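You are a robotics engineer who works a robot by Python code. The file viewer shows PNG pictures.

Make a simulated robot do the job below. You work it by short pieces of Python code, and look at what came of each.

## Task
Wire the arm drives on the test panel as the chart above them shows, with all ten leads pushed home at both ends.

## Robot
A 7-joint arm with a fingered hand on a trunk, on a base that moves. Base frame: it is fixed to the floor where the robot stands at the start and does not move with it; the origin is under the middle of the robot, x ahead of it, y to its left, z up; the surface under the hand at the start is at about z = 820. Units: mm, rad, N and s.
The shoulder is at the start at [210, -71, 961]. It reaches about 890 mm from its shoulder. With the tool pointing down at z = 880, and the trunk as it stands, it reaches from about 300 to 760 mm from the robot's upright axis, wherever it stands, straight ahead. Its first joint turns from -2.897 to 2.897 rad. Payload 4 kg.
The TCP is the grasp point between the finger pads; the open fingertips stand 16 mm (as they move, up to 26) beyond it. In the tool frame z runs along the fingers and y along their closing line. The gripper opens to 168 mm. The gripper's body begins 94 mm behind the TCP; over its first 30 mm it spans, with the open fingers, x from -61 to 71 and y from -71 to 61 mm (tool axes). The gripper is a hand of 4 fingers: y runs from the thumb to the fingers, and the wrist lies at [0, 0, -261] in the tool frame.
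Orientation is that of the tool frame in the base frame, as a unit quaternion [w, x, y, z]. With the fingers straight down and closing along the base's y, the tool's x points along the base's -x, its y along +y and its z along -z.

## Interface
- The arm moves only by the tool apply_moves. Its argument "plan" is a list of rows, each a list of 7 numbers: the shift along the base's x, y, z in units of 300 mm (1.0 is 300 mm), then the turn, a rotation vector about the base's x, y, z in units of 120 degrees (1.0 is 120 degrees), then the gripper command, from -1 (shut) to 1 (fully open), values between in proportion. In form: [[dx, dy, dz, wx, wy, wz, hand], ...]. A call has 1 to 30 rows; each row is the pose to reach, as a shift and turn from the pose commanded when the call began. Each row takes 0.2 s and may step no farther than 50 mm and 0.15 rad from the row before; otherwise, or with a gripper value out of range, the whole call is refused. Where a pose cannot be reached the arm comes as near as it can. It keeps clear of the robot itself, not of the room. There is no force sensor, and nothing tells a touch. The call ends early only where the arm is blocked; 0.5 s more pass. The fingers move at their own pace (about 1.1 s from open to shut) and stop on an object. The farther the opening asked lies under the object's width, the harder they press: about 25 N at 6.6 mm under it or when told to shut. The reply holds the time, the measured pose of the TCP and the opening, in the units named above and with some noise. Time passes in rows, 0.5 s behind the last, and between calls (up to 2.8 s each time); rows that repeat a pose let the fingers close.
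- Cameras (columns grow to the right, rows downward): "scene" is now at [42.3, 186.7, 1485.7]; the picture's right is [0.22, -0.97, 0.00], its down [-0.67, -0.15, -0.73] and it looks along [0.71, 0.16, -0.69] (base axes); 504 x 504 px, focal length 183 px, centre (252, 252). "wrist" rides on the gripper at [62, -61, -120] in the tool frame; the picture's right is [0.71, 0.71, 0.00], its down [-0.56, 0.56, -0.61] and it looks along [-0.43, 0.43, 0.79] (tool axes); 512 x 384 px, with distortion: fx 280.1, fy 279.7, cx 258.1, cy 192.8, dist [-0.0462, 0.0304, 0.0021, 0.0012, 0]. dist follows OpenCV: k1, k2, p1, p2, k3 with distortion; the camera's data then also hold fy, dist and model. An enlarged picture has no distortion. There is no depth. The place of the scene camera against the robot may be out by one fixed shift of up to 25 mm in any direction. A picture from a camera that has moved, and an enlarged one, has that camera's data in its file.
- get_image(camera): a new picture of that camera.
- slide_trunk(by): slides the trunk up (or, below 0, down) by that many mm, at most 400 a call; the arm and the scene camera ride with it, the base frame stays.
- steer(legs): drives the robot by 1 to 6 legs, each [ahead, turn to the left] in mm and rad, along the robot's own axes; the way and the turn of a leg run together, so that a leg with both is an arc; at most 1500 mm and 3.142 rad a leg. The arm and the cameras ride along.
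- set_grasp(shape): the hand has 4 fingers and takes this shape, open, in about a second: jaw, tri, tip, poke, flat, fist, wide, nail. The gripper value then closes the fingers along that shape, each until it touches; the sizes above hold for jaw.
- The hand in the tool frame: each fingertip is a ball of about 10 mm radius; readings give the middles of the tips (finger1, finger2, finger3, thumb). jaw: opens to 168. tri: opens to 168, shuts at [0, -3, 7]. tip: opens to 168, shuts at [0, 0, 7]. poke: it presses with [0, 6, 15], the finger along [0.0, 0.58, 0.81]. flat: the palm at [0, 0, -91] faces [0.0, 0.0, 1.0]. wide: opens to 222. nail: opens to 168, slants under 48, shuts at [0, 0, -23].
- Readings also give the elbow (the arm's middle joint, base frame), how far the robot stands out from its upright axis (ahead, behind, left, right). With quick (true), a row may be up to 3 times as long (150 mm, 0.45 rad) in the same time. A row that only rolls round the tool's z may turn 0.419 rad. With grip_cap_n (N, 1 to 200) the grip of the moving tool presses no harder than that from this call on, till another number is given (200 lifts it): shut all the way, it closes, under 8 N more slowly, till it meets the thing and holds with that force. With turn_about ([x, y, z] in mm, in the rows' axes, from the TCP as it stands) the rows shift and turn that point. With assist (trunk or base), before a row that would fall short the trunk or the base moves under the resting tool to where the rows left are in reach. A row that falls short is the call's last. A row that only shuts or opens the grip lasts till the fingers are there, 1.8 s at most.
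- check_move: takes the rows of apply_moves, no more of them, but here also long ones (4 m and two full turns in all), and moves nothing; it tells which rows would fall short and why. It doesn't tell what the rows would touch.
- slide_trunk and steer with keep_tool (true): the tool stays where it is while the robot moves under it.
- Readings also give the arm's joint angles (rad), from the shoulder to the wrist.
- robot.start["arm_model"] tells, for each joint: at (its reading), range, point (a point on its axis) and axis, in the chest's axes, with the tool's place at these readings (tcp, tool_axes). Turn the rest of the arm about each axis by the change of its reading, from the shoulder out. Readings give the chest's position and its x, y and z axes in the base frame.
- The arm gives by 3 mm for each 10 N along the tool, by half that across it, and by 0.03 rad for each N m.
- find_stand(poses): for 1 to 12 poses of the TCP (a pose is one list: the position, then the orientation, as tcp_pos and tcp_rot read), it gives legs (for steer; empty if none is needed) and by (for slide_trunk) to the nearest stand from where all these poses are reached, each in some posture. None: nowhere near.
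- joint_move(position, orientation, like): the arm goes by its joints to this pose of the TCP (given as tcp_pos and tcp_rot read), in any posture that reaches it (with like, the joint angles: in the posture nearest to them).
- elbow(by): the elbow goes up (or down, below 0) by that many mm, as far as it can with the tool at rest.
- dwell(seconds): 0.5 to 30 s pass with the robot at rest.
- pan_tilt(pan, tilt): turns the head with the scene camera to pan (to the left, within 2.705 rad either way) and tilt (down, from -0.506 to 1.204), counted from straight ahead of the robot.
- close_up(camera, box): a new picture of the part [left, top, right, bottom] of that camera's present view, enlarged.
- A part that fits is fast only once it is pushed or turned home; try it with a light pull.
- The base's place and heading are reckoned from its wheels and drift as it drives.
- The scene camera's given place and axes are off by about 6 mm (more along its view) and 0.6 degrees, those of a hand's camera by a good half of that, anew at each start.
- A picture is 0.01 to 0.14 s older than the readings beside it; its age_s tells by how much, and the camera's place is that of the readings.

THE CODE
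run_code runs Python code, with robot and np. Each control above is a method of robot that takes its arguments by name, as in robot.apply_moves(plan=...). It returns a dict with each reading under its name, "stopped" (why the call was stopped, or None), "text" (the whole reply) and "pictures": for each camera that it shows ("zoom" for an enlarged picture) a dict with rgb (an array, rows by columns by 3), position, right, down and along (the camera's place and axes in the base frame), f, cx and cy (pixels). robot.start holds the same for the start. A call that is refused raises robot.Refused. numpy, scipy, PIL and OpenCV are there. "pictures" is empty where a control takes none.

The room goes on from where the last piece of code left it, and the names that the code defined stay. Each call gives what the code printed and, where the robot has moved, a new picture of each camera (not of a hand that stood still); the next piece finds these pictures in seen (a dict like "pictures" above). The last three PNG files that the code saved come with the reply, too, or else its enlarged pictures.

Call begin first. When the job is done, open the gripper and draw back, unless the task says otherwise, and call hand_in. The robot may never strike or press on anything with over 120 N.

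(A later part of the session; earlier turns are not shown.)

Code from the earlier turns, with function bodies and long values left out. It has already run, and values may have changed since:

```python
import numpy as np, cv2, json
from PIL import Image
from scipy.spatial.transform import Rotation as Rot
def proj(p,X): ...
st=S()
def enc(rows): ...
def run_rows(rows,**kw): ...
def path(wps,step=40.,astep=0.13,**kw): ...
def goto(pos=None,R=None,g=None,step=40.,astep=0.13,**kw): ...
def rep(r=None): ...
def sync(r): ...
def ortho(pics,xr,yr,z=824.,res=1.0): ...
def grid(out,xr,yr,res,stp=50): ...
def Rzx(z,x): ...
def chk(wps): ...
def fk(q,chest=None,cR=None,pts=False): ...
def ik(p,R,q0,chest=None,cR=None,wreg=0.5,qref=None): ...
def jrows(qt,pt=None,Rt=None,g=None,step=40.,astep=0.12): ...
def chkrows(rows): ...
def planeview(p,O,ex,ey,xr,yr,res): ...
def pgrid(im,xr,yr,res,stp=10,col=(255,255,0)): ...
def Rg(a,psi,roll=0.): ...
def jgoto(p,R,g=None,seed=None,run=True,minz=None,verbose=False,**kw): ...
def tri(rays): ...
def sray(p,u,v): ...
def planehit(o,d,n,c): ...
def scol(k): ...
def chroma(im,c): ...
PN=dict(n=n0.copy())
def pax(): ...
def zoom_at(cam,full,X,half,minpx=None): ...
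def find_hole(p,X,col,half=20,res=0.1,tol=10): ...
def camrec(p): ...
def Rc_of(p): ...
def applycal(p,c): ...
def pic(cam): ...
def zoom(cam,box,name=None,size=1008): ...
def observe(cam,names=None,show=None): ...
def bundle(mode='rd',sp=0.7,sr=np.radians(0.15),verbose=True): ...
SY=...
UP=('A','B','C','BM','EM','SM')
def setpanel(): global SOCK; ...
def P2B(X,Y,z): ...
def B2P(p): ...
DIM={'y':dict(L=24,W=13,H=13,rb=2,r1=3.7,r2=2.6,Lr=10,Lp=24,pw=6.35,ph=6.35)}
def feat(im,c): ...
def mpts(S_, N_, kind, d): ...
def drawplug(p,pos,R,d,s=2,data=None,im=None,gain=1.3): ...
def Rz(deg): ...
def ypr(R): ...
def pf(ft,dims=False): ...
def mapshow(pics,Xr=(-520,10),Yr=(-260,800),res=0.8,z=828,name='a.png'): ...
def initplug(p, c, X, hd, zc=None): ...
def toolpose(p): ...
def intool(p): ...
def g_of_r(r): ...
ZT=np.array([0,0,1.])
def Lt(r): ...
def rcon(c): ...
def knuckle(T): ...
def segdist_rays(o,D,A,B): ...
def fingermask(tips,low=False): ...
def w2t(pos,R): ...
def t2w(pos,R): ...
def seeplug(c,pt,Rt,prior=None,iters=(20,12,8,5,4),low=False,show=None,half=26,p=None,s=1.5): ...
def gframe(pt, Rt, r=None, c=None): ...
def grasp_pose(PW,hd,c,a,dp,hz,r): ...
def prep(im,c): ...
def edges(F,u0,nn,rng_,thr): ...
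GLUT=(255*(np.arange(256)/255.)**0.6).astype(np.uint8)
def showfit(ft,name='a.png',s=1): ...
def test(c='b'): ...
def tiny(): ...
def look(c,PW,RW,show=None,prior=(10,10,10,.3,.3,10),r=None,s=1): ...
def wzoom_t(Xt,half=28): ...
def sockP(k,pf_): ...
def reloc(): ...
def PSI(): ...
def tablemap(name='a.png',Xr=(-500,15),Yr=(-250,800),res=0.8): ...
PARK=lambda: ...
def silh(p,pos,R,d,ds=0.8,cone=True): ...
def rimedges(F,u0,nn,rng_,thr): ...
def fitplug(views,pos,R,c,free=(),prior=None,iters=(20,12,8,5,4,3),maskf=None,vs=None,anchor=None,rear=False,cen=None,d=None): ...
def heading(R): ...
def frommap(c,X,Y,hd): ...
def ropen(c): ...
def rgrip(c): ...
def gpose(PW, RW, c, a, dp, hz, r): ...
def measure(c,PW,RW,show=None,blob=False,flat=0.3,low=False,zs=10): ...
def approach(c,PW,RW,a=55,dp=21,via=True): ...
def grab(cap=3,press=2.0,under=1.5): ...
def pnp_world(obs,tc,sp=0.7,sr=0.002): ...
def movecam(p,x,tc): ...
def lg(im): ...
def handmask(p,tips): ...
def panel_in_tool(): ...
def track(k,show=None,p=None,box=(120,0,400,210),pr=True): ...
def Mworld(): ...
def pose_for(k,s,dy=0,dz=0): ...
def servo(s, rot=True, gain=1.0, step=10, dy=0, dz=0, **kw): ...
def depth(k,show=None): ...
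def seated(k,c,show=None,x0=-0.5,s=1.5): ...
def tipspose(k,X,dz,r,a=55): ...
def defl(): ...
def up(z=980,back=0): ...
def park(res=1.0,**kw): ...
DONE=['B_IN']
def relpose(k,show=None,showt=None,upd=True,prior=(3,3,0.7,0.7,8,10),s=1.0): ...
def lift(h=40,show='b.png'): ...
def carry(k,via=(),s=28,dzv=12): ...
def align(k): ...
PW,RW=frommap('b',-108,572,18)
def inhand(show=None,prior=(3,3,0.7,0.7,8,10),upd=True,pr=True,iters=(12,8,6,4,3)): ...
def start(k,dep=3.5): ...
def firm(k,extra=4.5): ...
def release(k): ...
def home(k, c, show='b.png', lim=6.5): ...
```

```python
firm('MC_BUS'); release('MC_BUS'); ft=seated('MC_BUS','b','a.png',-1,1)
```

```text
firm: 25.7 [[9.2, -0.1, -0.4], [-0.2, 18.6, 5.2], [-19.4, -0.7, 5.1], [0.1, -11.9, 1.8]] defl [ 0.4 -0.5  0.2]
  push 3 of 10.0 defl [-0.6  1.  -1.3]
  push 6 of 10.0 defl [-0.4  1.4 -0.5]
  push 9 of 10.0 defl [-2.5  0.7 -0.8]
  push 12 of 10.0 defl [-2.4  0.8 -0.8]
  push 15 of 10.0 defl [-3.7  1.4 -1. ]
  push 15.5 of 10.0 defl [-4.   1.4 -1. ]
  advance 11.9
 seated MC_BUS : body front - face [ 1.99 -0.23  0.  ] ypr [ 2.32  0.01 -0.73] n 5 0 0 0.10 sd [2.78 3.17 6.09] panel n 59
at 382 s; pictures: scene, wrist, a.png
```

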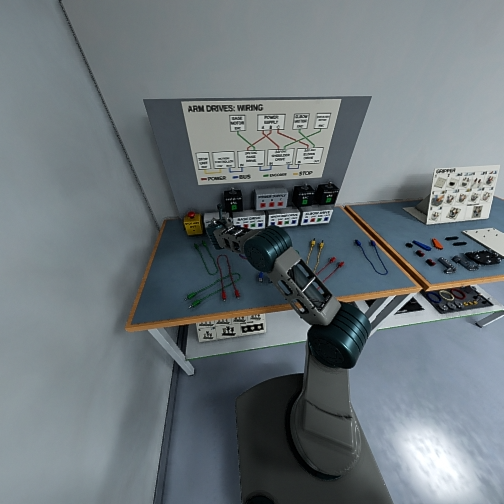

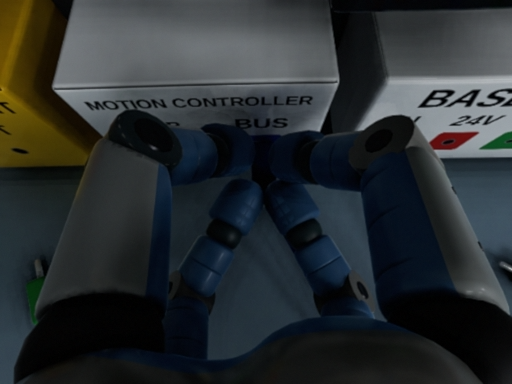

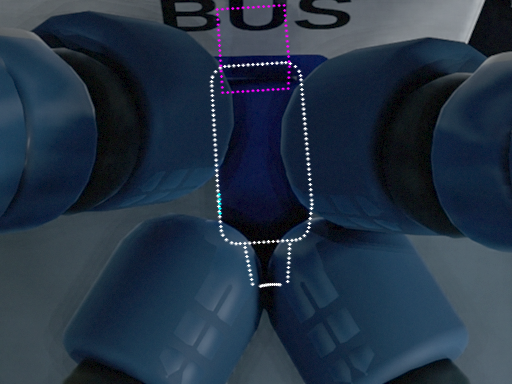

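```python
print(st.last['opening'],st.last['fingertips'],st.g)
st.last=robot.dwell(seconds=1); print(st.last['opening'],st.last['fingertips'])
goto(None,None,g_of_r(30)); st.last=robot.dwell(seconds=1); print(st.last['opening'],st.last['fingertips'])
ft=seated('MC_BUS','b','a.png',-1,1)
```

```text
30.2 [[17.1, 0.0, 3.4], [0.5, 14.9, 2.6], [-15.5, 0.6, 2.8], [-0.2, -21.4, 4.8]] -0.6214285714285714
31.0 [[24.7, 1.0, 6.9], [0.3, 25.7, 7.3], [-24.6, 0.6, 5.9], [0.1, -24.4, 6.6]]
40.6 [[29.2, 0.2, 7.3], [0.3, 29.5, 7.1], [-29.6, 0.5, 6.9], [-0.8, -29.1, 6.5]]
 seated MC_BUS : body front - face [-0.93 -0.46  0.01] ypr [ 1.58  0.5  -2.06] n 68 8 0 0.27 sd [0.19 0.22 0.35] panel n 44
at 385 s; pictures: scene, wrist, a.png
```

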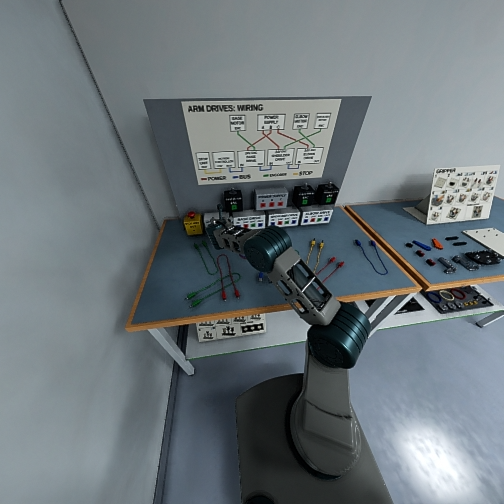

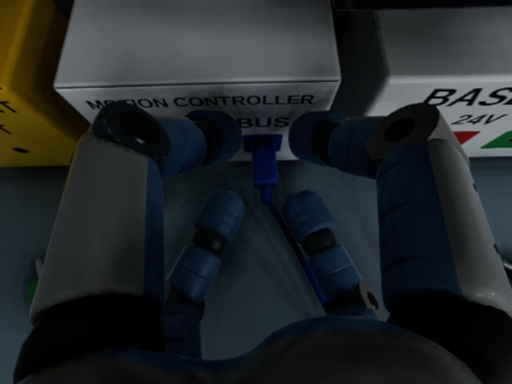

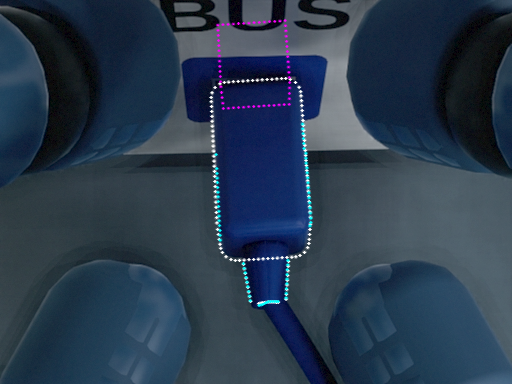

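```python
def release(k):
    c=st.pl['c']; goto(st.pos+PN['n']*min(st.df+1.5,0),step=2)
    goto(None,None,None,grip_cap_n=1); st.last=robot.dwell(seconds=1.0); print(' eased:',st.last['opening'],st.last['fingertips'])
    path([(st.pos-PN['n']*4,None,g_of_r(rgrip(c)+6),4),(st.pos-PN['n']*8,None,None,4)]); st.last=robot.dwell(seconds=1.0); print(' open:',st.last['opening'],st.last['fingertips'])
    goto(st.pos-PN['n']*16+[0,0,4],step=6); st.dP=None
ft=home('MC_BUS','b')
```

```text
home: defl [np.float64(-0.2), np.float64(-2.2), np.float64(-3.6), np.float64(-5.5), np.float64(-7.7)] [-6.3  1.7  0.2]
 seated MC_BUS : body front - face [0.05 0.05 0.  ] ypr [ 0.06  0.35 -0.73] n 70 11 0 0.20 sd [0.21 0.21 0.39] panel n 76
at 397 s; pictures: scene, wrist, b.png
```

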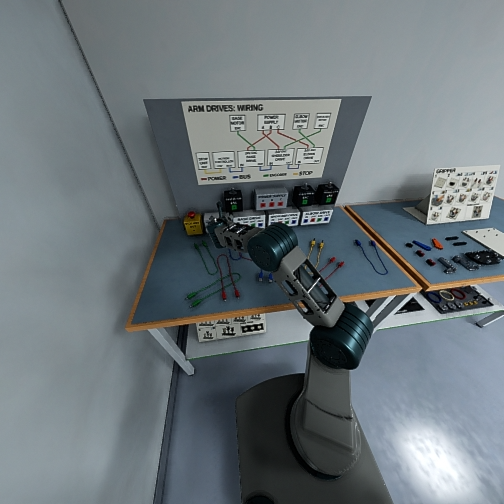

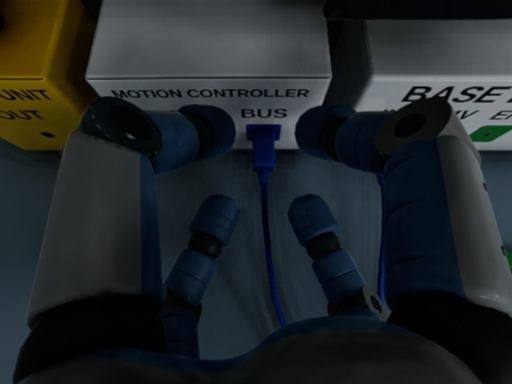

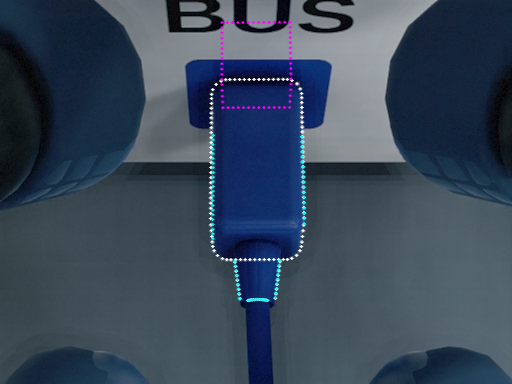

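```python
DONE.append('MC_BUS'); park(1.0)
o1=mapshow(st.map,(-450,-140),(440,720),0.4,824,None); o2=mapshow(st.map,(-380,-70),(200,480),0.4,824,None)
Image.fromarray(np.hstack([o1,o2])).save('b.png')
```

```text
at 404 s; pictures: scene, wrist, a.png, b.png
```

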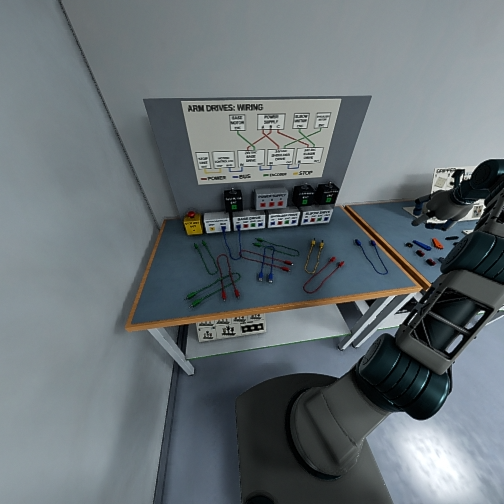

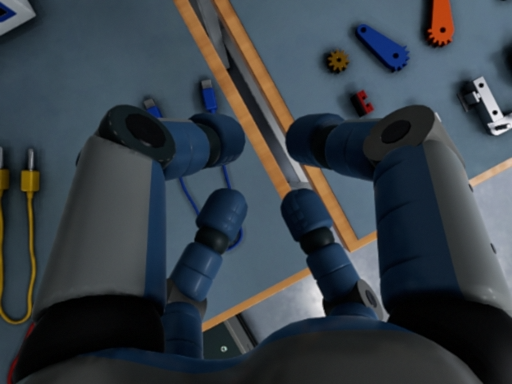

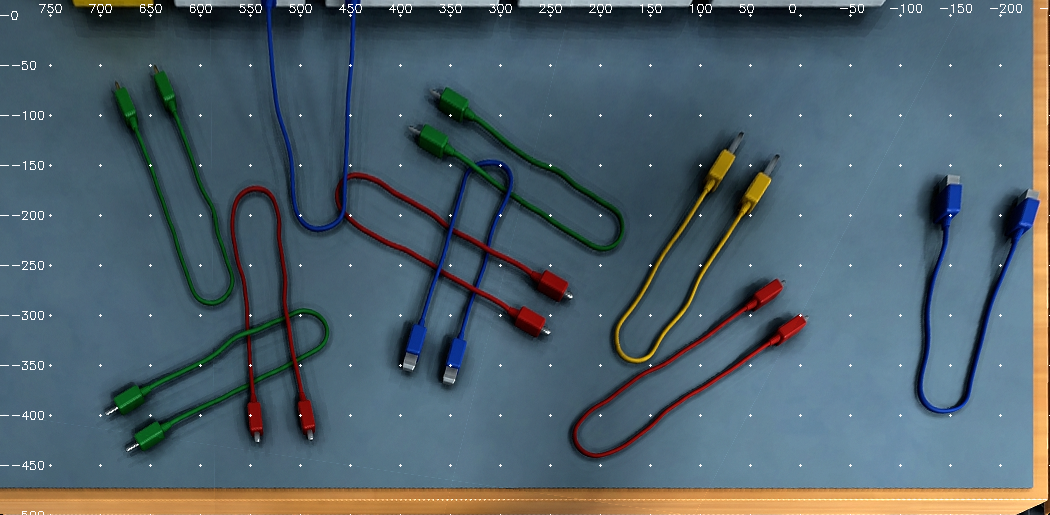

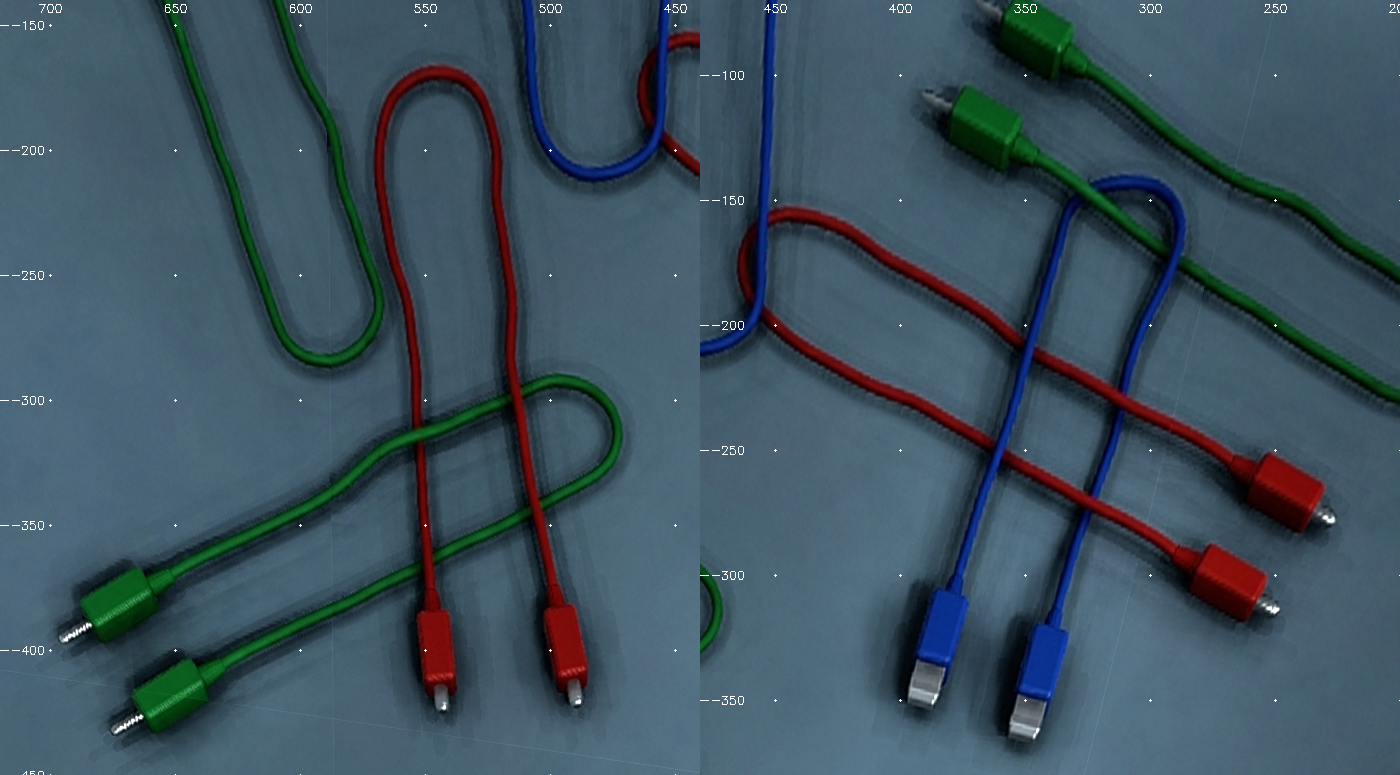

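```python
def RollM(m): return Rot.from_rotvec([0,0,np.radians(90*m)]).as_matrix()
def gposem(PW,RW,c,a,dp,hz,r,m):
    p,R=gpose(PW,RW,c,a,dp,hz,r); return p,R@RollM(m)
def plugW(c,X,Y,hd): return P2B(X,Y,820+DIM[c]['H']/2),Rz(hd+PSI())
def turnpath(c,P0,h0,P1,h1,a,dp,hz,m,n=None,mid=None):
    # plug front from P0 to P1 at height hz, heading (unwrapped, base frame) from h0 to h1
    n=n or max(2,int(abs(h1-h0)/15)+1); out=[]
    for t in np.linspace(0,1,n+1)[1:]:
        P=P0*(1-t)+P1*t if mid is None else P0*(1-t)**2+2*t*(1-t)*mid+P1*t*t
        out.append(gposem(P,Rz(h0+(h1-h0)*t),c,a,dp,hz,rgrip(c),m))
    return out
def iktrace(poses,seed):
    q=np.array(seed); out=[]
    for p,R in poses:
        q,e=ik(p,R,q); out.append(np.r_[q,e])
    return np.array(out)
PW,RW=frommap('r',-399,493,187)
P1,R1=plugW('r',-250,425,20)
h0=heading(RW)%360
for m in (1,2,3):
    ps=[gposem(PW,RW,'r',25,17,10,25,m)]+turnpath('r',PW,h0,P1,360+heading(R1),25,17,60,m,n=4)
    for s7 in (-1.5,1.5):
        T=iktrace(ps,[1.2,-1.7,0.3,1.6,0,1.5,s7])
        if T[:,7].max()<1: print(m); print(T)
for hd in (20,0,-20):
    print(hd,iktrace([gpose(*plugW('r',-250,425,hd),'r',55,21,10,25)],[1.2,-1.7,0.3,1.6,0,0,2.4]))
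tiny()
```

```text
map: front at [-414.84  491.09  826.55] heading -168.6 n 98 / 114 0.40
1
[[ 0.63 -1.42  0.95  0.94  1.38  1.81 -0.04  0.  ]
 [-0.09 -0.69  0.57  1.45  1.33  1.47 -0.77  0.02]
 [ 0.07 -0.95  0.38  1.72  0.96  1.13 -1.03  0.  ]
 [ 0.3  -1.11  0.17  1.98  0.6   0.77 -1.54  0.  ]
 [ 0.6  -1.04  0.17  1.94  0.05  0.59 -2.3   0.  ]]
2
[[ 0.86 -1.63  1.04  0.74  0.96  1.85  1.94  0.  ]
 [-0.1  -0.66  0.55  1.48  1.26  1.46  0.87  0.03]
 [ 0.03 -0.9   0.36  1.75  0.94  1.12  0.54  0.  ]
 [ 0.26 -1.06  0.15  2.    0.59  0.76  0.03  0.  ]
 [ 0.56 -0.99  0.16  1.96  0.04  0.58 -0.73  0.  ]]
20 [[ 1.39 -1.93  0.51  2.    0.17 -0.31  2.53  0.  ]]
0 [[ 1.39 -2.21  0.65  1.79  0.65 -0.06  2.95  0.  ]]
-20 [[ 1.35 -2.31  0.95  1.23  1.02  0.39  2.95 11.09]]
at 404 s; pictures: none, as the robot has not moved
```

```python
def approach_m(c,PW,RW,a=25,dp=17,m=0,seed=None,via=None):
    ro=ropen(c)+0.7; p,R=gposem(PW,RW,c,a,dp,40,ro,m)
    if via is not None:
        if jgoto(*via,g=g_of_r(ro),minz=900) is None: return None
    if jgoto(p+[0,0,60],R,g=g_of_r(ro),minz=900,seed=seed) is None: return None
    t=chk([(p,R,None),(p-[0,0,33],R,None)])
    if not t.startswith('every'): print(t[:300]); return None
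    goto(p,R,step=25); ft=measure(c,PW,RW,blob=True,zs=1.5); PW,RW=ft['P'],Rz(heading(ft['RW']))
    goto(*gposem(PW,RW,c,a,dp,24,ro,m),step=15); ft=measure(c,PW,RW,'a.png',zs=1.5)
    st.pl=dict(c=c,P=ft['P'],R=Rz(heading(ft['RW'])),a=a,dp=dp,m=m); return ft
def grab_m(cap=5,under=2.0):
    pl=st.pl; c=pl['c']; ro=ropen(c)+0.7
    p,R=gposem(pl['P'],pl['R'],c,pl['a'],pl['dp'],9.4,ro,pl['m'])
    path([(p+[0,0,3],R,None,8),(p-[0,0,1.5],R,None,3)]); print(' down: defl',defl())
    path([(p-[0,0,2.2],R,g_of_r(rgrip(c)-under))],grip_cap_n=cap); st.last=robot.dwell(seconds=1.0)
    print(' shut:',st.last['opening'],st.last['fingertips'],'defl',defl())
    pl['pt'],pl['Rt']=R.T@(pl['P']-(p-[0,0,0.7])),R.T@pl['R']; pl.pop('anchor',None)
def snap(name='b.png',half=40):
    p=wzoom_t(st.pl['pt']-st.pl['Rt'][:,0]*14,half); Image.fromarray(GLUT[p['rgb']]).save(name)
ft=approach_m('r',PW,RW,25,17,2,seed=[0.5,-1.3,0.7,1.2,0.5,1.8,1.9]); rep()
```

```text
plug [-417.89  490.24  826.51] ypr [-168.     -0.17    0.08] n 90 rim 11 front 11 0.30 | read-cmd [ 1.4   0.1  -2.26]
 plug [-418.94  490.09  825.84] ypr [-167.87   -0.33   -0.05] n 87 rim 11 front 0 0.45 | read-cmd [ 2.8  -0.1  -1.03]
t 410.5 tcp [463.0, 523.7, 856.9] err [ 2.8  -0.1  -1.03] rerr(deg) [-0.2  -0.14 -0.01] open 32.9 q [0.857, -1.625, 0.998, 0.763, 0.899, 1.862, 2.002] elbow [353.9, 400.6, 1103.8]
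at 410 s; pictures: scene, wrist, a.png
```

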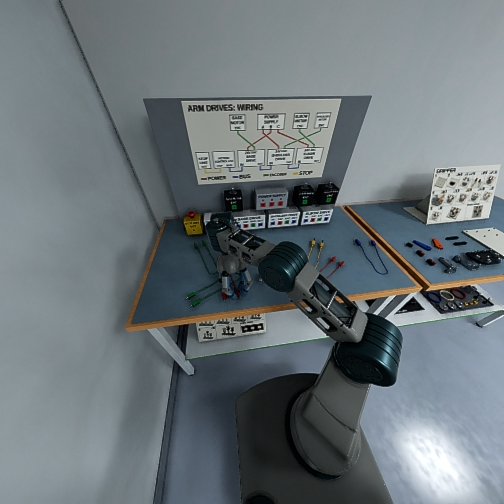

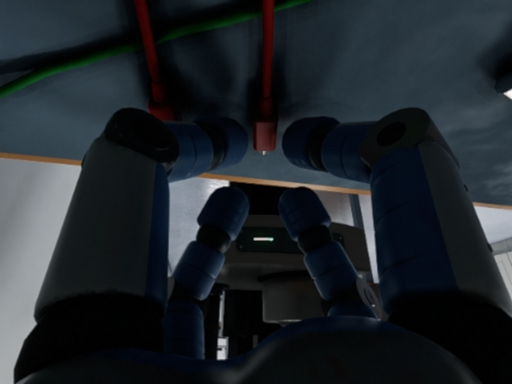

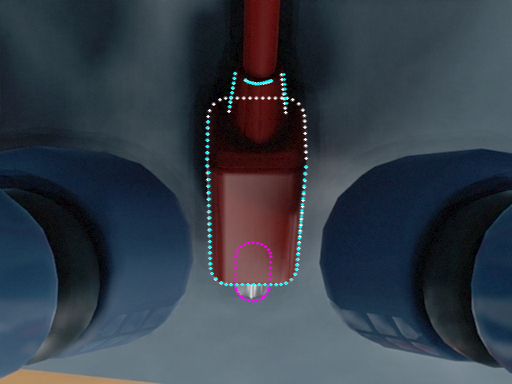

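```python
def carry_to(X,Y,hd,turn,hz=70,mid=None,run=True):
    # hd: heading in the panel frame; turn: +1 counter-clockwise, -1 clockwise, 0 the short way
    pl=st.pl; c=pl['c']; P1,R1=plugW(c,X,Y,hd); h0=heading(pl['R']); dh=(heading(R1)-h0+180)%360-180
    if turn and dh*turn<0: dh+=360*turn
    P0=pl['P'].copy(); P0[2]=P1[2]
    ps=[gposem(P0,pl['R'],c,pl['a'],pl['dp'],hz,rgrip(c),pl['m'])]+turnpath(c,P0,h0,P1,h0+dh,pl['a'],pl['dp'],hz,pl['m'],mid=None if mid is None else P2B(*mid,P1[2]))
    t=chk([(p,R,None) for p,R in ps]+[(ps[-1][0]-[0,0,hz-9],ps[-1][1],None)])
    if not t.startswith('every'): print(t[:300]); return None
    if not run: return True
    path([(p,R,None,12) for p,R in ps],astep=0.08); pl['P'],pl['R']=P1,R1; return True
def setdown():
    pl=st.pl; c=pl['c']; p,R=gposem(pl['P'],pl['R'],c,pl['a'],pl['dp'],9.4,rgrip(c),pl['m'])
    path([(p+[0,0,6],R,None,10),(p,R,None,3)]); print(' set down: defl',defl())
    goto(None,None,None,grip_cap_n=1); st.last=robot.dwell(seconds=0.5)
    goto(p+[0,0,1.5],None,g_of_r(ropen(c)+1)); st.last=robot.dwell(seconds=1.0); print(' open',st.last['opening'],st.last['fingertips'])
    path([(p+[0,0,15],R,None,6),(p+[0,0,70],R,None,15)])
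grab_m(); goto(st.pos+[0,0,15],step=5); snap('a.png')
ok=carry_to(-250,425,20,+1,mid=(-350,410)); snap('b.png'); rep()
```

```text
down: defl [ 1.6  -0.71  2.05]
 shut: 24.2 [[19.2, 0.0, 5.0], [0.0, 15.0, 3.2], [-12.9, 0.3, 3.5], [0.2, -19.3, 6.6]] defl [3.87 1.74 2.75]
would fall short: row 26 (row 26: joint 5 at its end (1 is at the shoulder); short by 6.0 mm and 4.346 rad; another posture of the arm reaches the last pose; with assist the robot looks for a place from which the rows are in reach)
fingertips at the last pose, as now bent (base frame): [[607.0, 475.
t 414.4 tcp [461.3, 523.2, 854.0] err [ 2.14 -0.4  -1.45] rerr(deg) [-0.01 -0.06  0.06] open 21.8 q [0.862, -1.634, 1.002, 0.768, 0.913, 1.855, 1.983] elbow [346.8, 399.0, 1104.9]
at 414 s; pictures: scene, wrist, a.png, b.png
```

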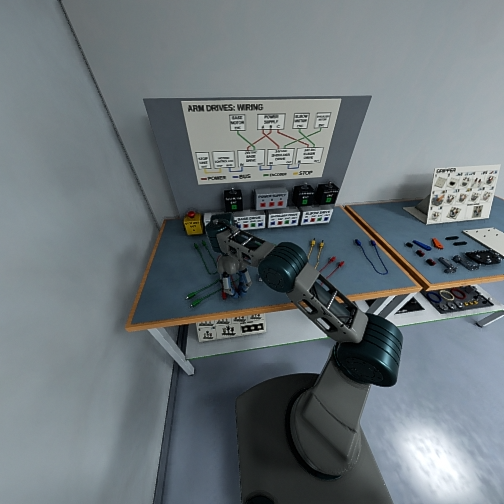

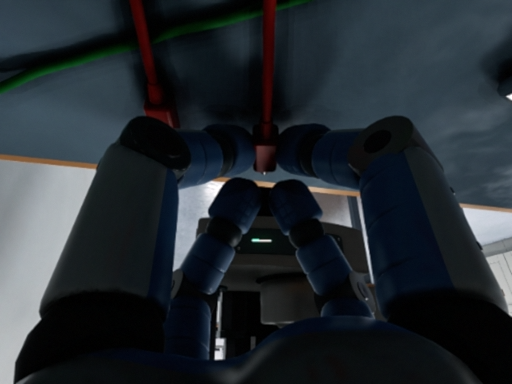

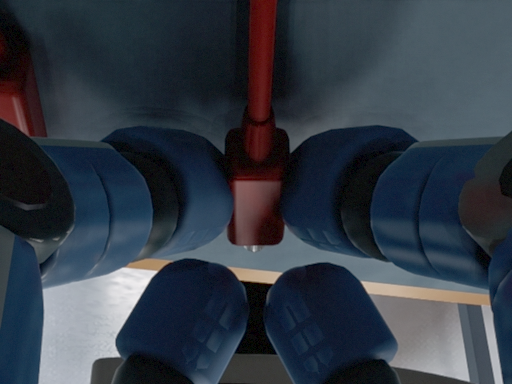

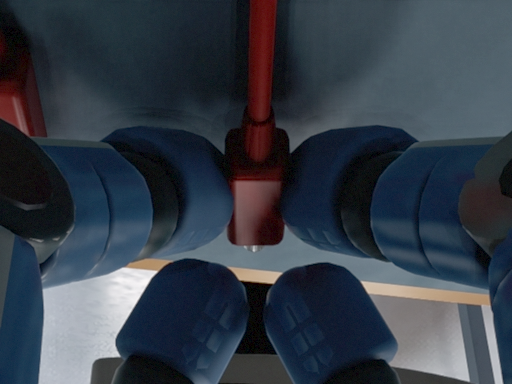

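```python
def enc(rows):
    out=[]; prev=np.zeros(3)
    for p,R,g in rows:
        rv=Rot.from_matrix(R@st.R.T).as_rotvec(); a=np.linalg.norm(rv)
        if a>1e-6: rv=min((rv*(a+2*np.pi*k)/a for k in(-1,0,1)),key=lambda v:np.linalg.norm(v-prev))
        prev=rv; out.append([*map(float,(p-st.pos)/300.),*map(float,rv/np.radians(120)),float(g)])
    return out
ok=carry_to(-250,425,20,+1,mid=(-350,410)); snap('b.png'); rep()
sc=pic('scene'); z_=zoom_at('scene',sc,st.pos-[0,0,50],200); Image.fromarray(GLUT[z_['rgb']]).resize((756,756),Image.LANCZOS).save('a.png')
```

```text
t 424.0 tcp [574.1, 466.4, 902.8] err [-45.9    0.69   0.6 ] rerr(deg) [ -0.53   0.52 -46.97] open 21.8 q [1.239, -1.775, 1.257, 0.049, -1.48, 1.936, 1.656] elbow [352.1, 334.7, 1047.4]
at 424 s; pictures: scene, wrist, b.png, a.png
```

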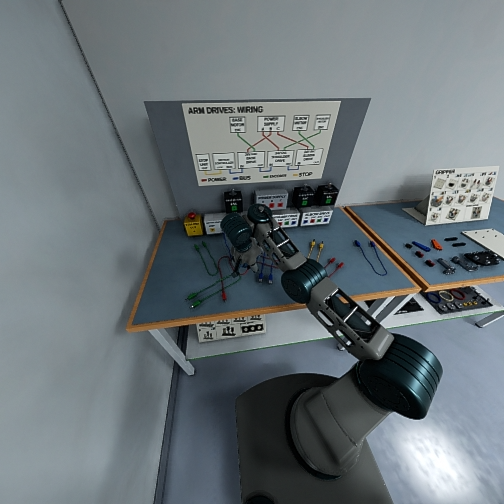

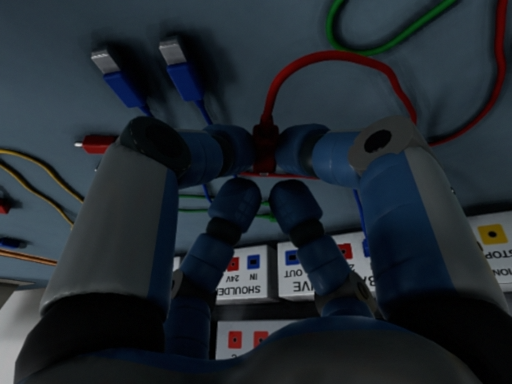

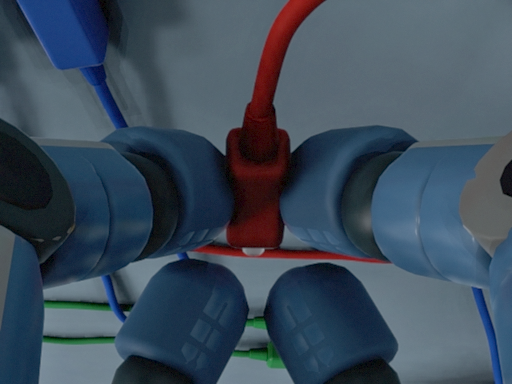

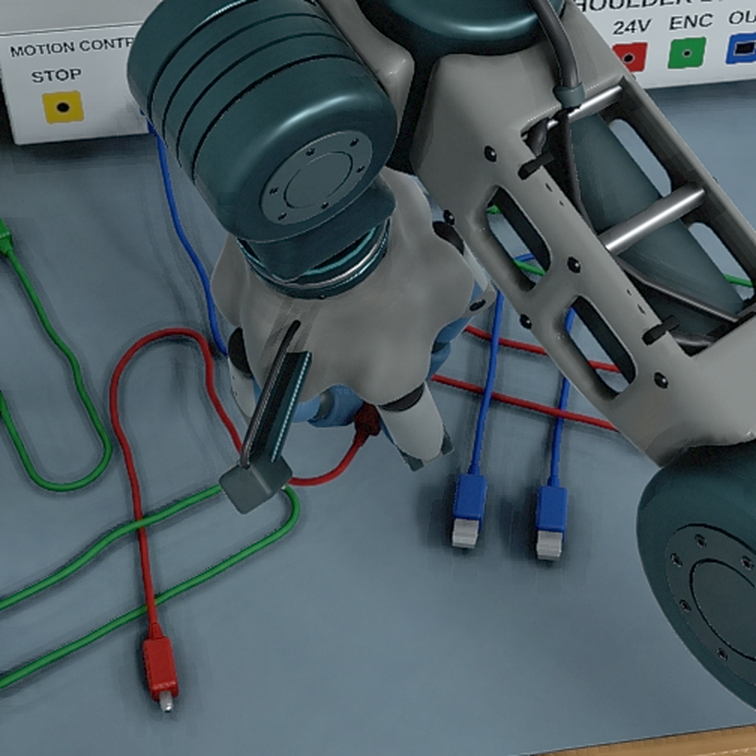

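```python
print(st.last['text']); print([k for k in st.last])
r=robot.check_move(plan=[[0,0,0,0,0,0,float(st.g)]]); print(r['text']); print(fk(st.last['joint angles'],pts=True)[2]); tiny()
```

```text
time: 424.0
tcp_pos: [574.1, 466.4, 902.8]
tcp_rot: [0.209, 0.546, 0.81, 0.036]
opening: 21.8
shape: jaw
fingertips: [[20.1, -0.2, 5.2], [-0.5, 16.6, 5.3], [-15.7, 0.6, 4.2], [0.0, -19.9, 7.2]]
joint angles: [1.239, -1.775, 1.257, 0.049, -1.48, 1.936, 1.656]
elbow: [352.1, 334.7, 1047.4]
out of reach, approached as far as the arm can: row 14 (row 14: joint 4, 5 at its end (1 is at the shoulder); short by 4.0 mm and 0.07 rad)
joints allow a turn about the tool's z of: [1.396, -4.538]
trunk travel left (down, up): [-486.0, 104.0]
robot x, y, heading: [13.5, 337.7, 0.065]
stands out: [620.0, 260.0, 267.0, 267.0]
chest position: [14.3, 333.6, 1002.1]
chest axes: [[0.9974, 0.0722, 0.0001], [-0.0722, 0.9974, 0.0], [-0.0001, 0.0, 1.0]]
head pan, tilt: [-0.152, 0.757]
['stopped', 'text', 'time', 'tcp_pos', 'tcp_rot', 'opening', 'shape', 'fingertips', 'joint angles', 'elbow', 'out of reach, approached as far as the arm can', "joints allow a turn about the tool's z of", 'trunk travel left (down, up)', 'robot x, y, heading', 'stands out', 'chest position', 'chest axes', 'head pan, tilt', 'pictures']
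every row is in reach
fingertips at the last pose, as now bent (base frame): [[570.0, 484.0, 892.0], [590.0, 472.0, 904.0], [580.0, 451.0, 904.0], [559.0, 457.0, 891.0]]
[[  74.17  337.83  842.41]
 [ 139.48  185.22  922.4 ]
 [ 139.47  185.22 1002.2 ]
 [ 353.31  334.08 1049.04]
 [ 513.11  445.39 1139.1 ]
 [ 475.91  510.3  1140.86]
 [ 502.4   498.39 1077.17]]
at 424 s; pictures: scene, wrist
```

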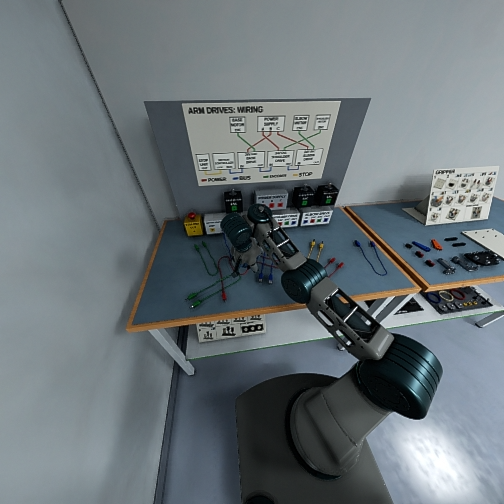

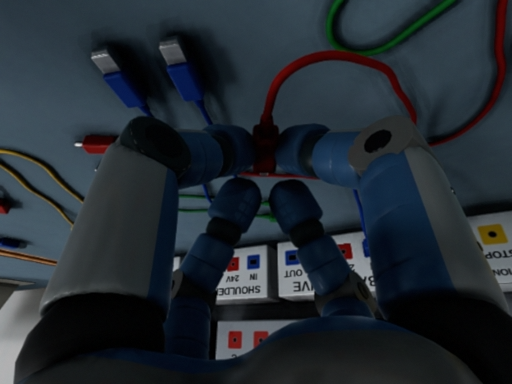

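```python
def run_rows(rows,**kw):
    r=None
    while rows:
        ch,rows=rows[:30],rows[30:]
        r=robot.apply_moves(plan=enc(ch),**kw); st.last=r
        short=[k for k in r if 'out of reach' in k]
        if r['stopped'] or short:
            sync(r); st.g=ch[-1][2]
            raise RuntimeError('move ended early: %s %s q=%s'%(r['stopped'],[r[k] for k in short],r['joint angles']))
        st.pos,st.R,st.g=ch[-1][0].copy(),ch[-1][1].copy(),ch[-1][2]
    return r
sync(st.last); print(st.pos+np.array(st.last['fingertips'])@st.R.T)
pl=st.pl; pt_,Rt_=gposem(pl['P'],pl['R'],'r',25,17,70,rgrip('r'),2)
q,e=ik(pt_,Rt_,np.array([1.2,-1.6,0.3,1.7,0,0.7,-0.6])); print(q,e)
rows=jrows(q,pt_,Rt_)
for p,R,g in rows: print(B2P(p).round(0),(R@pl['Rt'])[:,0].round(2),R[:,2].round(2))
print(chkrows(rows)[:200]); tiny()
```

```text
[[569.54 483.53 891.99]
 [590.71 471.7  902.89]
 [581.17 451.79 903.85]
 [559.51 457.2  890.54]]
[ 1.05 -1.55  0.43  1.58  0.09  0.7  -0.7 ] 0.0005453478034782376
[-314.  439.  899.] [ 0.93 -0.34 -0.11] [ 0.29 -0.14 -0.95]
[-325.  453.  898.] [ 0.94 -0.28 -0.2 ] [ 0.21 -0.1  -0.97]
[-335.  468.  898.] [ 0.93 -0.21 -0.29] [ 0.13 -0.05 -0.99]
[-342.  485.  900.] [ 0.92 -0.13 -0.37] [ 0.06  0.01 -1.  ]
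[-344.  503.  903.] [ 0.91 -0.03 -0.42] [ 0.01  0.09 -1.  ]
[-338.  517.  907.] [ 0.91  0.08 -0.42] [-0.    0.18 -0.98]
[-323.  521.  908.] [ 0.92  0.18 -0.36] [ 0.03  0.25 -0.97]
[-304.  513.  908.] [ 0.93  0.24 -0.27] [ 0.11  0.28 -0.95]
[-287.  494.  906.] [ 0.94  0.29 -0.17] [ 0.19  0.28 -0.94]
[-273.  470.  904.] [ 0.94  0.34 -0.09] [ 0.27  0.25 -0.93]
[-262.  443.  902.] [ 0.93  0.38 -0.03] [ 0.34  0.21 -0.92]
[-256.  423.  902.] [0.91 0.4  0.  ] [ 0.39  0.17 -0.91]
every row is in reach
fingertips at the last pose, as now bent (base frame): [[604.0, 475.0, 891.0], [627.0, 482.0, 903.0], [635.0, 460.0, 903.0], [616.0, 449.0, 891.0]]
at 424 s; pictures: scene, wrist
```

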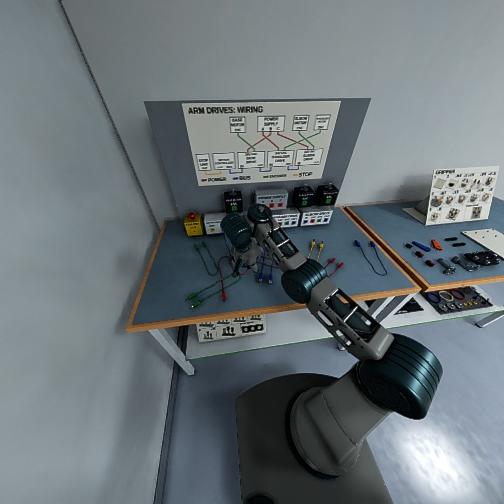

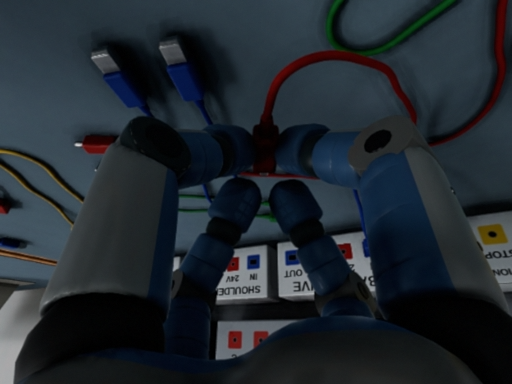

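```python
run_rows(rows); rep()
r=robot.slide_trunk(by=80,keep_tool=True); st.last=r; rep(); print(r['trunk travel left (down, up)'])
snap('b.png')
sc=pic('scene'); z_=zoom_at('scene',sc,st.pos-[0,0,50],200); Image.fromarray(GLUT[z_['rgb']]).save('a.png')
```

```text
t 427.1 tcp [620.4, 465.0, 903.3] err [ 0.4  -0.71  1.1 ] rerr(deg) [ 0.27  0.28 -0.16] open 23.3 q [1.798, -2.225, 1.246, 0.115, 0.138, 1.344, -0.841] elbow [280.5, 300.1, 1046.4]
t 428.9 tcp [619.3, 467.0, 902.2] err [-0.7   1.29  0.  ] rerr(deg) [ 0.03  0.21 -0.22] open 22.0 q [1.911, -2.309, 1.415, 0.077, 0.065, 1.215, -0.792] elbow [267.6, 298.6, 1083.0]
[-561.0, 29.0]
at 429 s; pictures: scene, wrist, b.png, a.png
```

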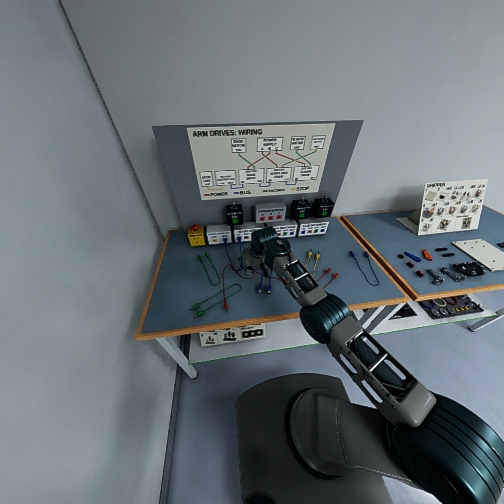

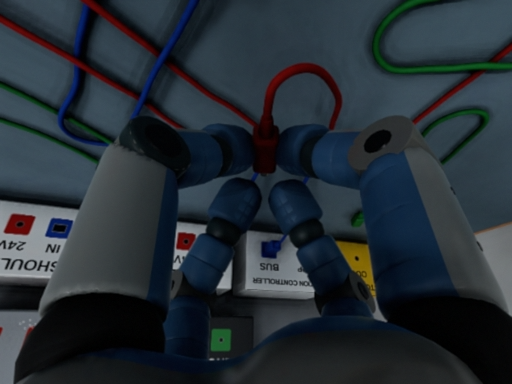

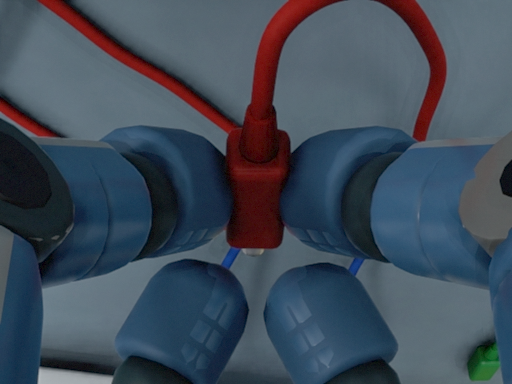

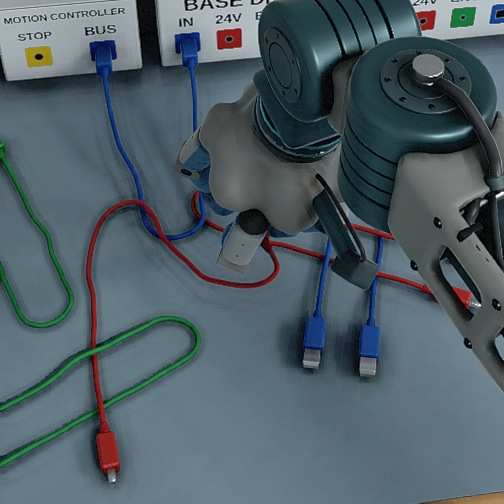

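```python
r=robot.elbow(by=190); st.last=r; rep()
setdown(); goto(st.pos+[0,0,60]); 
park(0.5,Xr=(-480,15),Yr=(280,720))
```

```text
t 431.2 tcp [620.1, 465.3, 903.1] err [ 0.1  -0.41  0.9 ] rerr(deg) [ 0.03  0.21 -0.22] open 21.9 q [1.215, -1.71, 0.641, 1.517, 0.073, 0.552, -0.682] elbow [297.5, 288.7, 1264.5]
 set down: defl [0.74 0.44 2.7 ]
 open 33.6 [[26.3, 0.4, 5.7], [-0.1, 24.9, 5.7], [-25.0, 0.4, 5.9], [0.3, -26.7, 5.5]]
at 447 s; pictures: scene, wrist, a.png
```

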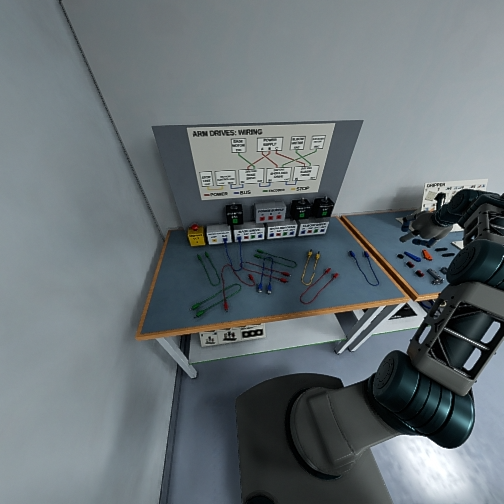

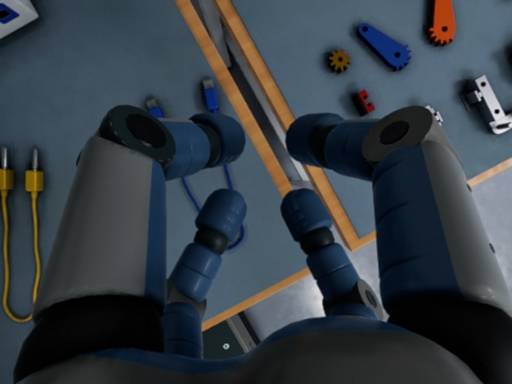

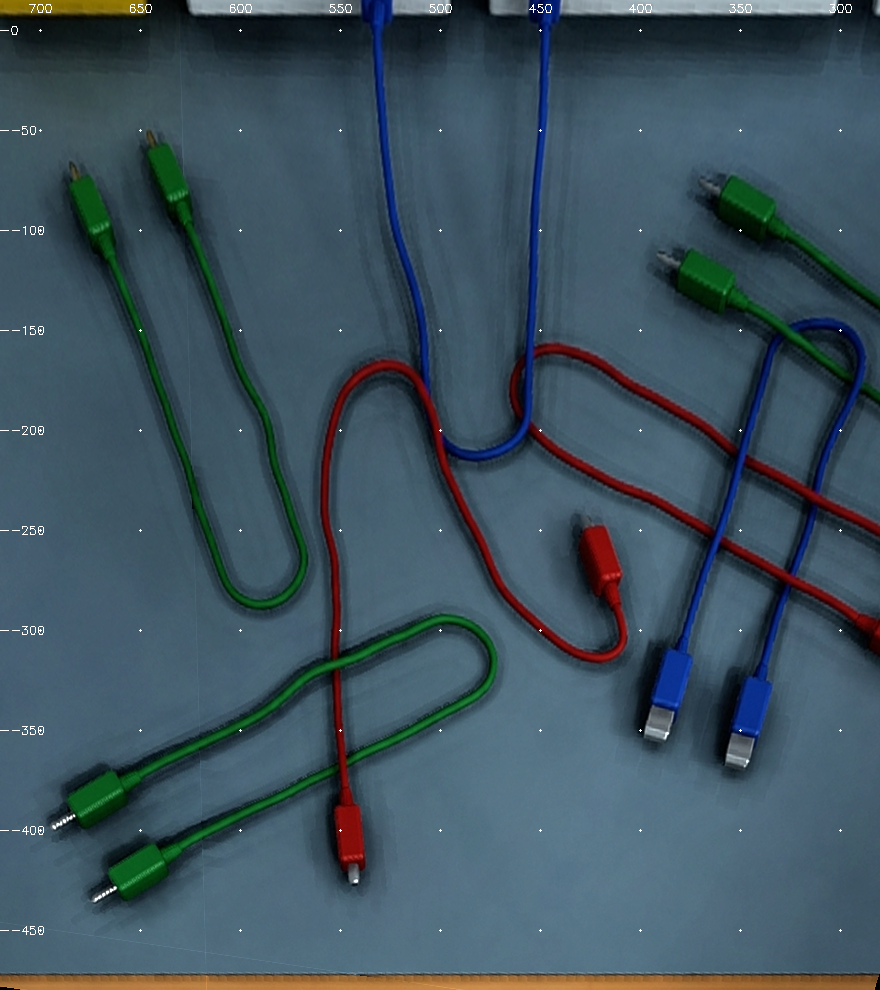

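```python
def gpose(PW,RW,c,a,dp,hz,r,dh=0):
    hd=heading(RW); R=Rg(a,hd+dh); L=np.array(PW)-Rz(hd)[:,0]*dp; Lc=Lt(rgrip(c))-1.1*ZT
    p=L-R@Lc; p[2]=PW[2]-DIM[c]['H']/2+hz-(R@Lt(r))[2]
    return p,R
SEED=[1.2,-1.6,0.6,1.6,0.2,0.0,2.4]
def approach(c,PW,RW,a=55,dp=21,dh=0,seed=None):
    ro=ropen(c); p,R=gpose(PW,RW,c,a,dp,45,ro,dh)
    if jgoto(p+[0,0,55],R,g=g_of_r(ro),minz=915,seed=seed) is None: raise RuntimeError('no way')
    t=chk([(p,R,None),(p-[0,0,38],R,None)])
    if not t.startswith('every'): raise RuntimeError(t[:300])
    goto(p,R,g_of_r(ro),step=25)
    ft=measure(c,PW,RW,blob=True,zs=2); PW,RW=ft['P'],Rz(heading(ft['RW']))
    goto(*gpose(PW,RW,c,a,dp,24,ro,dh),step=15)
    ft=measure(c,PW,RW,'a.png',zs=2); st.pl=dict(c=c,P=ft['P'],R=Rz(heading(ft['RW'])),a=a,dp=dp,dh=dh,m=0); return ft
def grab(cap=3,press=2.0,under=1.5):
    pl=st.pl; c=pl['c']; ro=ropen(c)
    p,R=gpose(pl['P'],pl['R'],c,pl['a'],pl['dp'],9.4,ro,pl['dh'])
    path([(p+[0,0,3],R,None,8),(p-[0,0,press],R,None,3)]); d1=defl()
    path([(p-[0,0,press+1.5],R,g_of_r(rgrip(c)-under))],grip_cap_n=cap); st.last=robot.dwell(seconds=1.0)
    print(' down defl',d1.round(1),'shut:',st.last['opening'],st.last['fingertips'],'defl',defl().round(1))
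    Rn=Rz(heading(pl['R'])+pl['dh']); Pn=pl['P']+(Rn[:,0]-pl['R'][:,0])*pl['dp']
    pl['pt'],pl['Rt']=R.T@(Pn-(p-[0,0,1.5])),R.T@Rn; pl.pop('anchor',None)
    ft=inhand('a.png',prior=(5,5,3,0.3,0.3,10)); pl['anchor']=(ft['pos'],ft['R']); return ft
PW,RW=frommap('r',-264,420,18)
ft=approach('r',PW,RW,a=53,dp=22,dh=7); rep()
```

```text
map: front at [-251.15  425.02  826.55] heading 20.3 n 117 / 126 0.38
 plug [-251.9   422.84  826.57] ypr [17.67  0.04  0.14] n 78 rim 11 front 12 0.66 | read-cmd [0.55 0.06 0.36]
 plug [-251.78  422.75  827.18] ypr [17.49  0.    0.14] n 72 rim 9 front 11 0.59 | read-cmd [ 0.56 -0.09  1.25]
t 453.2 tcp [607.8, 459.8, 863.7] err [ 0.56 -0.09  1.25] rerr(deg) [0.34 0.14 0.44] open 32.6 q [1.389, -1.85, 0.698, 1.963, 0.023, -0.445, 2.388] elbow [282.0, 278.3, 1259.8]
at 453 s; pictures: scene, wrist, a.png
```

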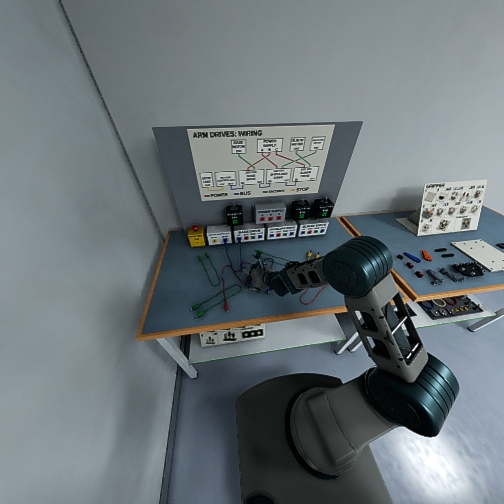

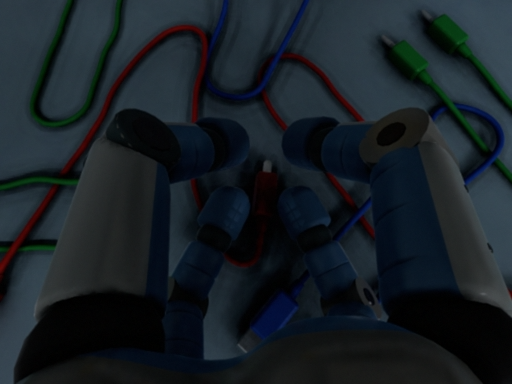

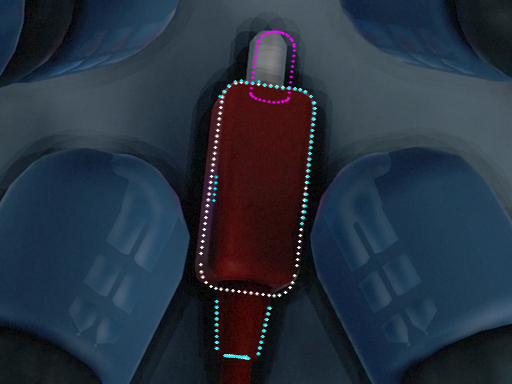

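```python
p=ft['data'][0][0]; best=[]
for roll in (-30,-15,0,15,30):
    f_=fitplug([p],ft['pos'],ft['R']@Rot.from_euler('x',roll,degrees=True).as_matrix(),'r',prior=[5,5,2,15,5,10],iters=(15,8,5,4,3),maskf=fingermask(st.last['fingertips']),rear=True)
    P,R=t2w(f_['pos'],f_['R']); print(roll,B2P(P),ypr(R)-[PSI(),0,0],f_['n'],f_['nrim'],f_['nfront'],'%.2f'%f_['med']); best.append((f_['med'],f_))
f_=min(best,key=lambda b:b[0])[1]; showfit(f_,'a.png',2)
```

```text
-30 [-252.58  423.    832.4 ] [ 18.25 -14.51  -9.61] 81 0 6 0.46
-15 [-251.57  423.38  828.36] [ 18.35  -5.68 -11.66] 90 11 6 0.44
0 [-251.93  423.61  827.51] [18.92 -1.48 12.  ] 92 10 11 0.17
15 [-251.93  423.61  827.51] [18.92 -1.5  12.03] 92 10 11 0.17
30 [-251.93  423.61  827.51] [18.92 -1.5  12.04] 92 10 11 0.17
at 453 s; pictures: a.png
```

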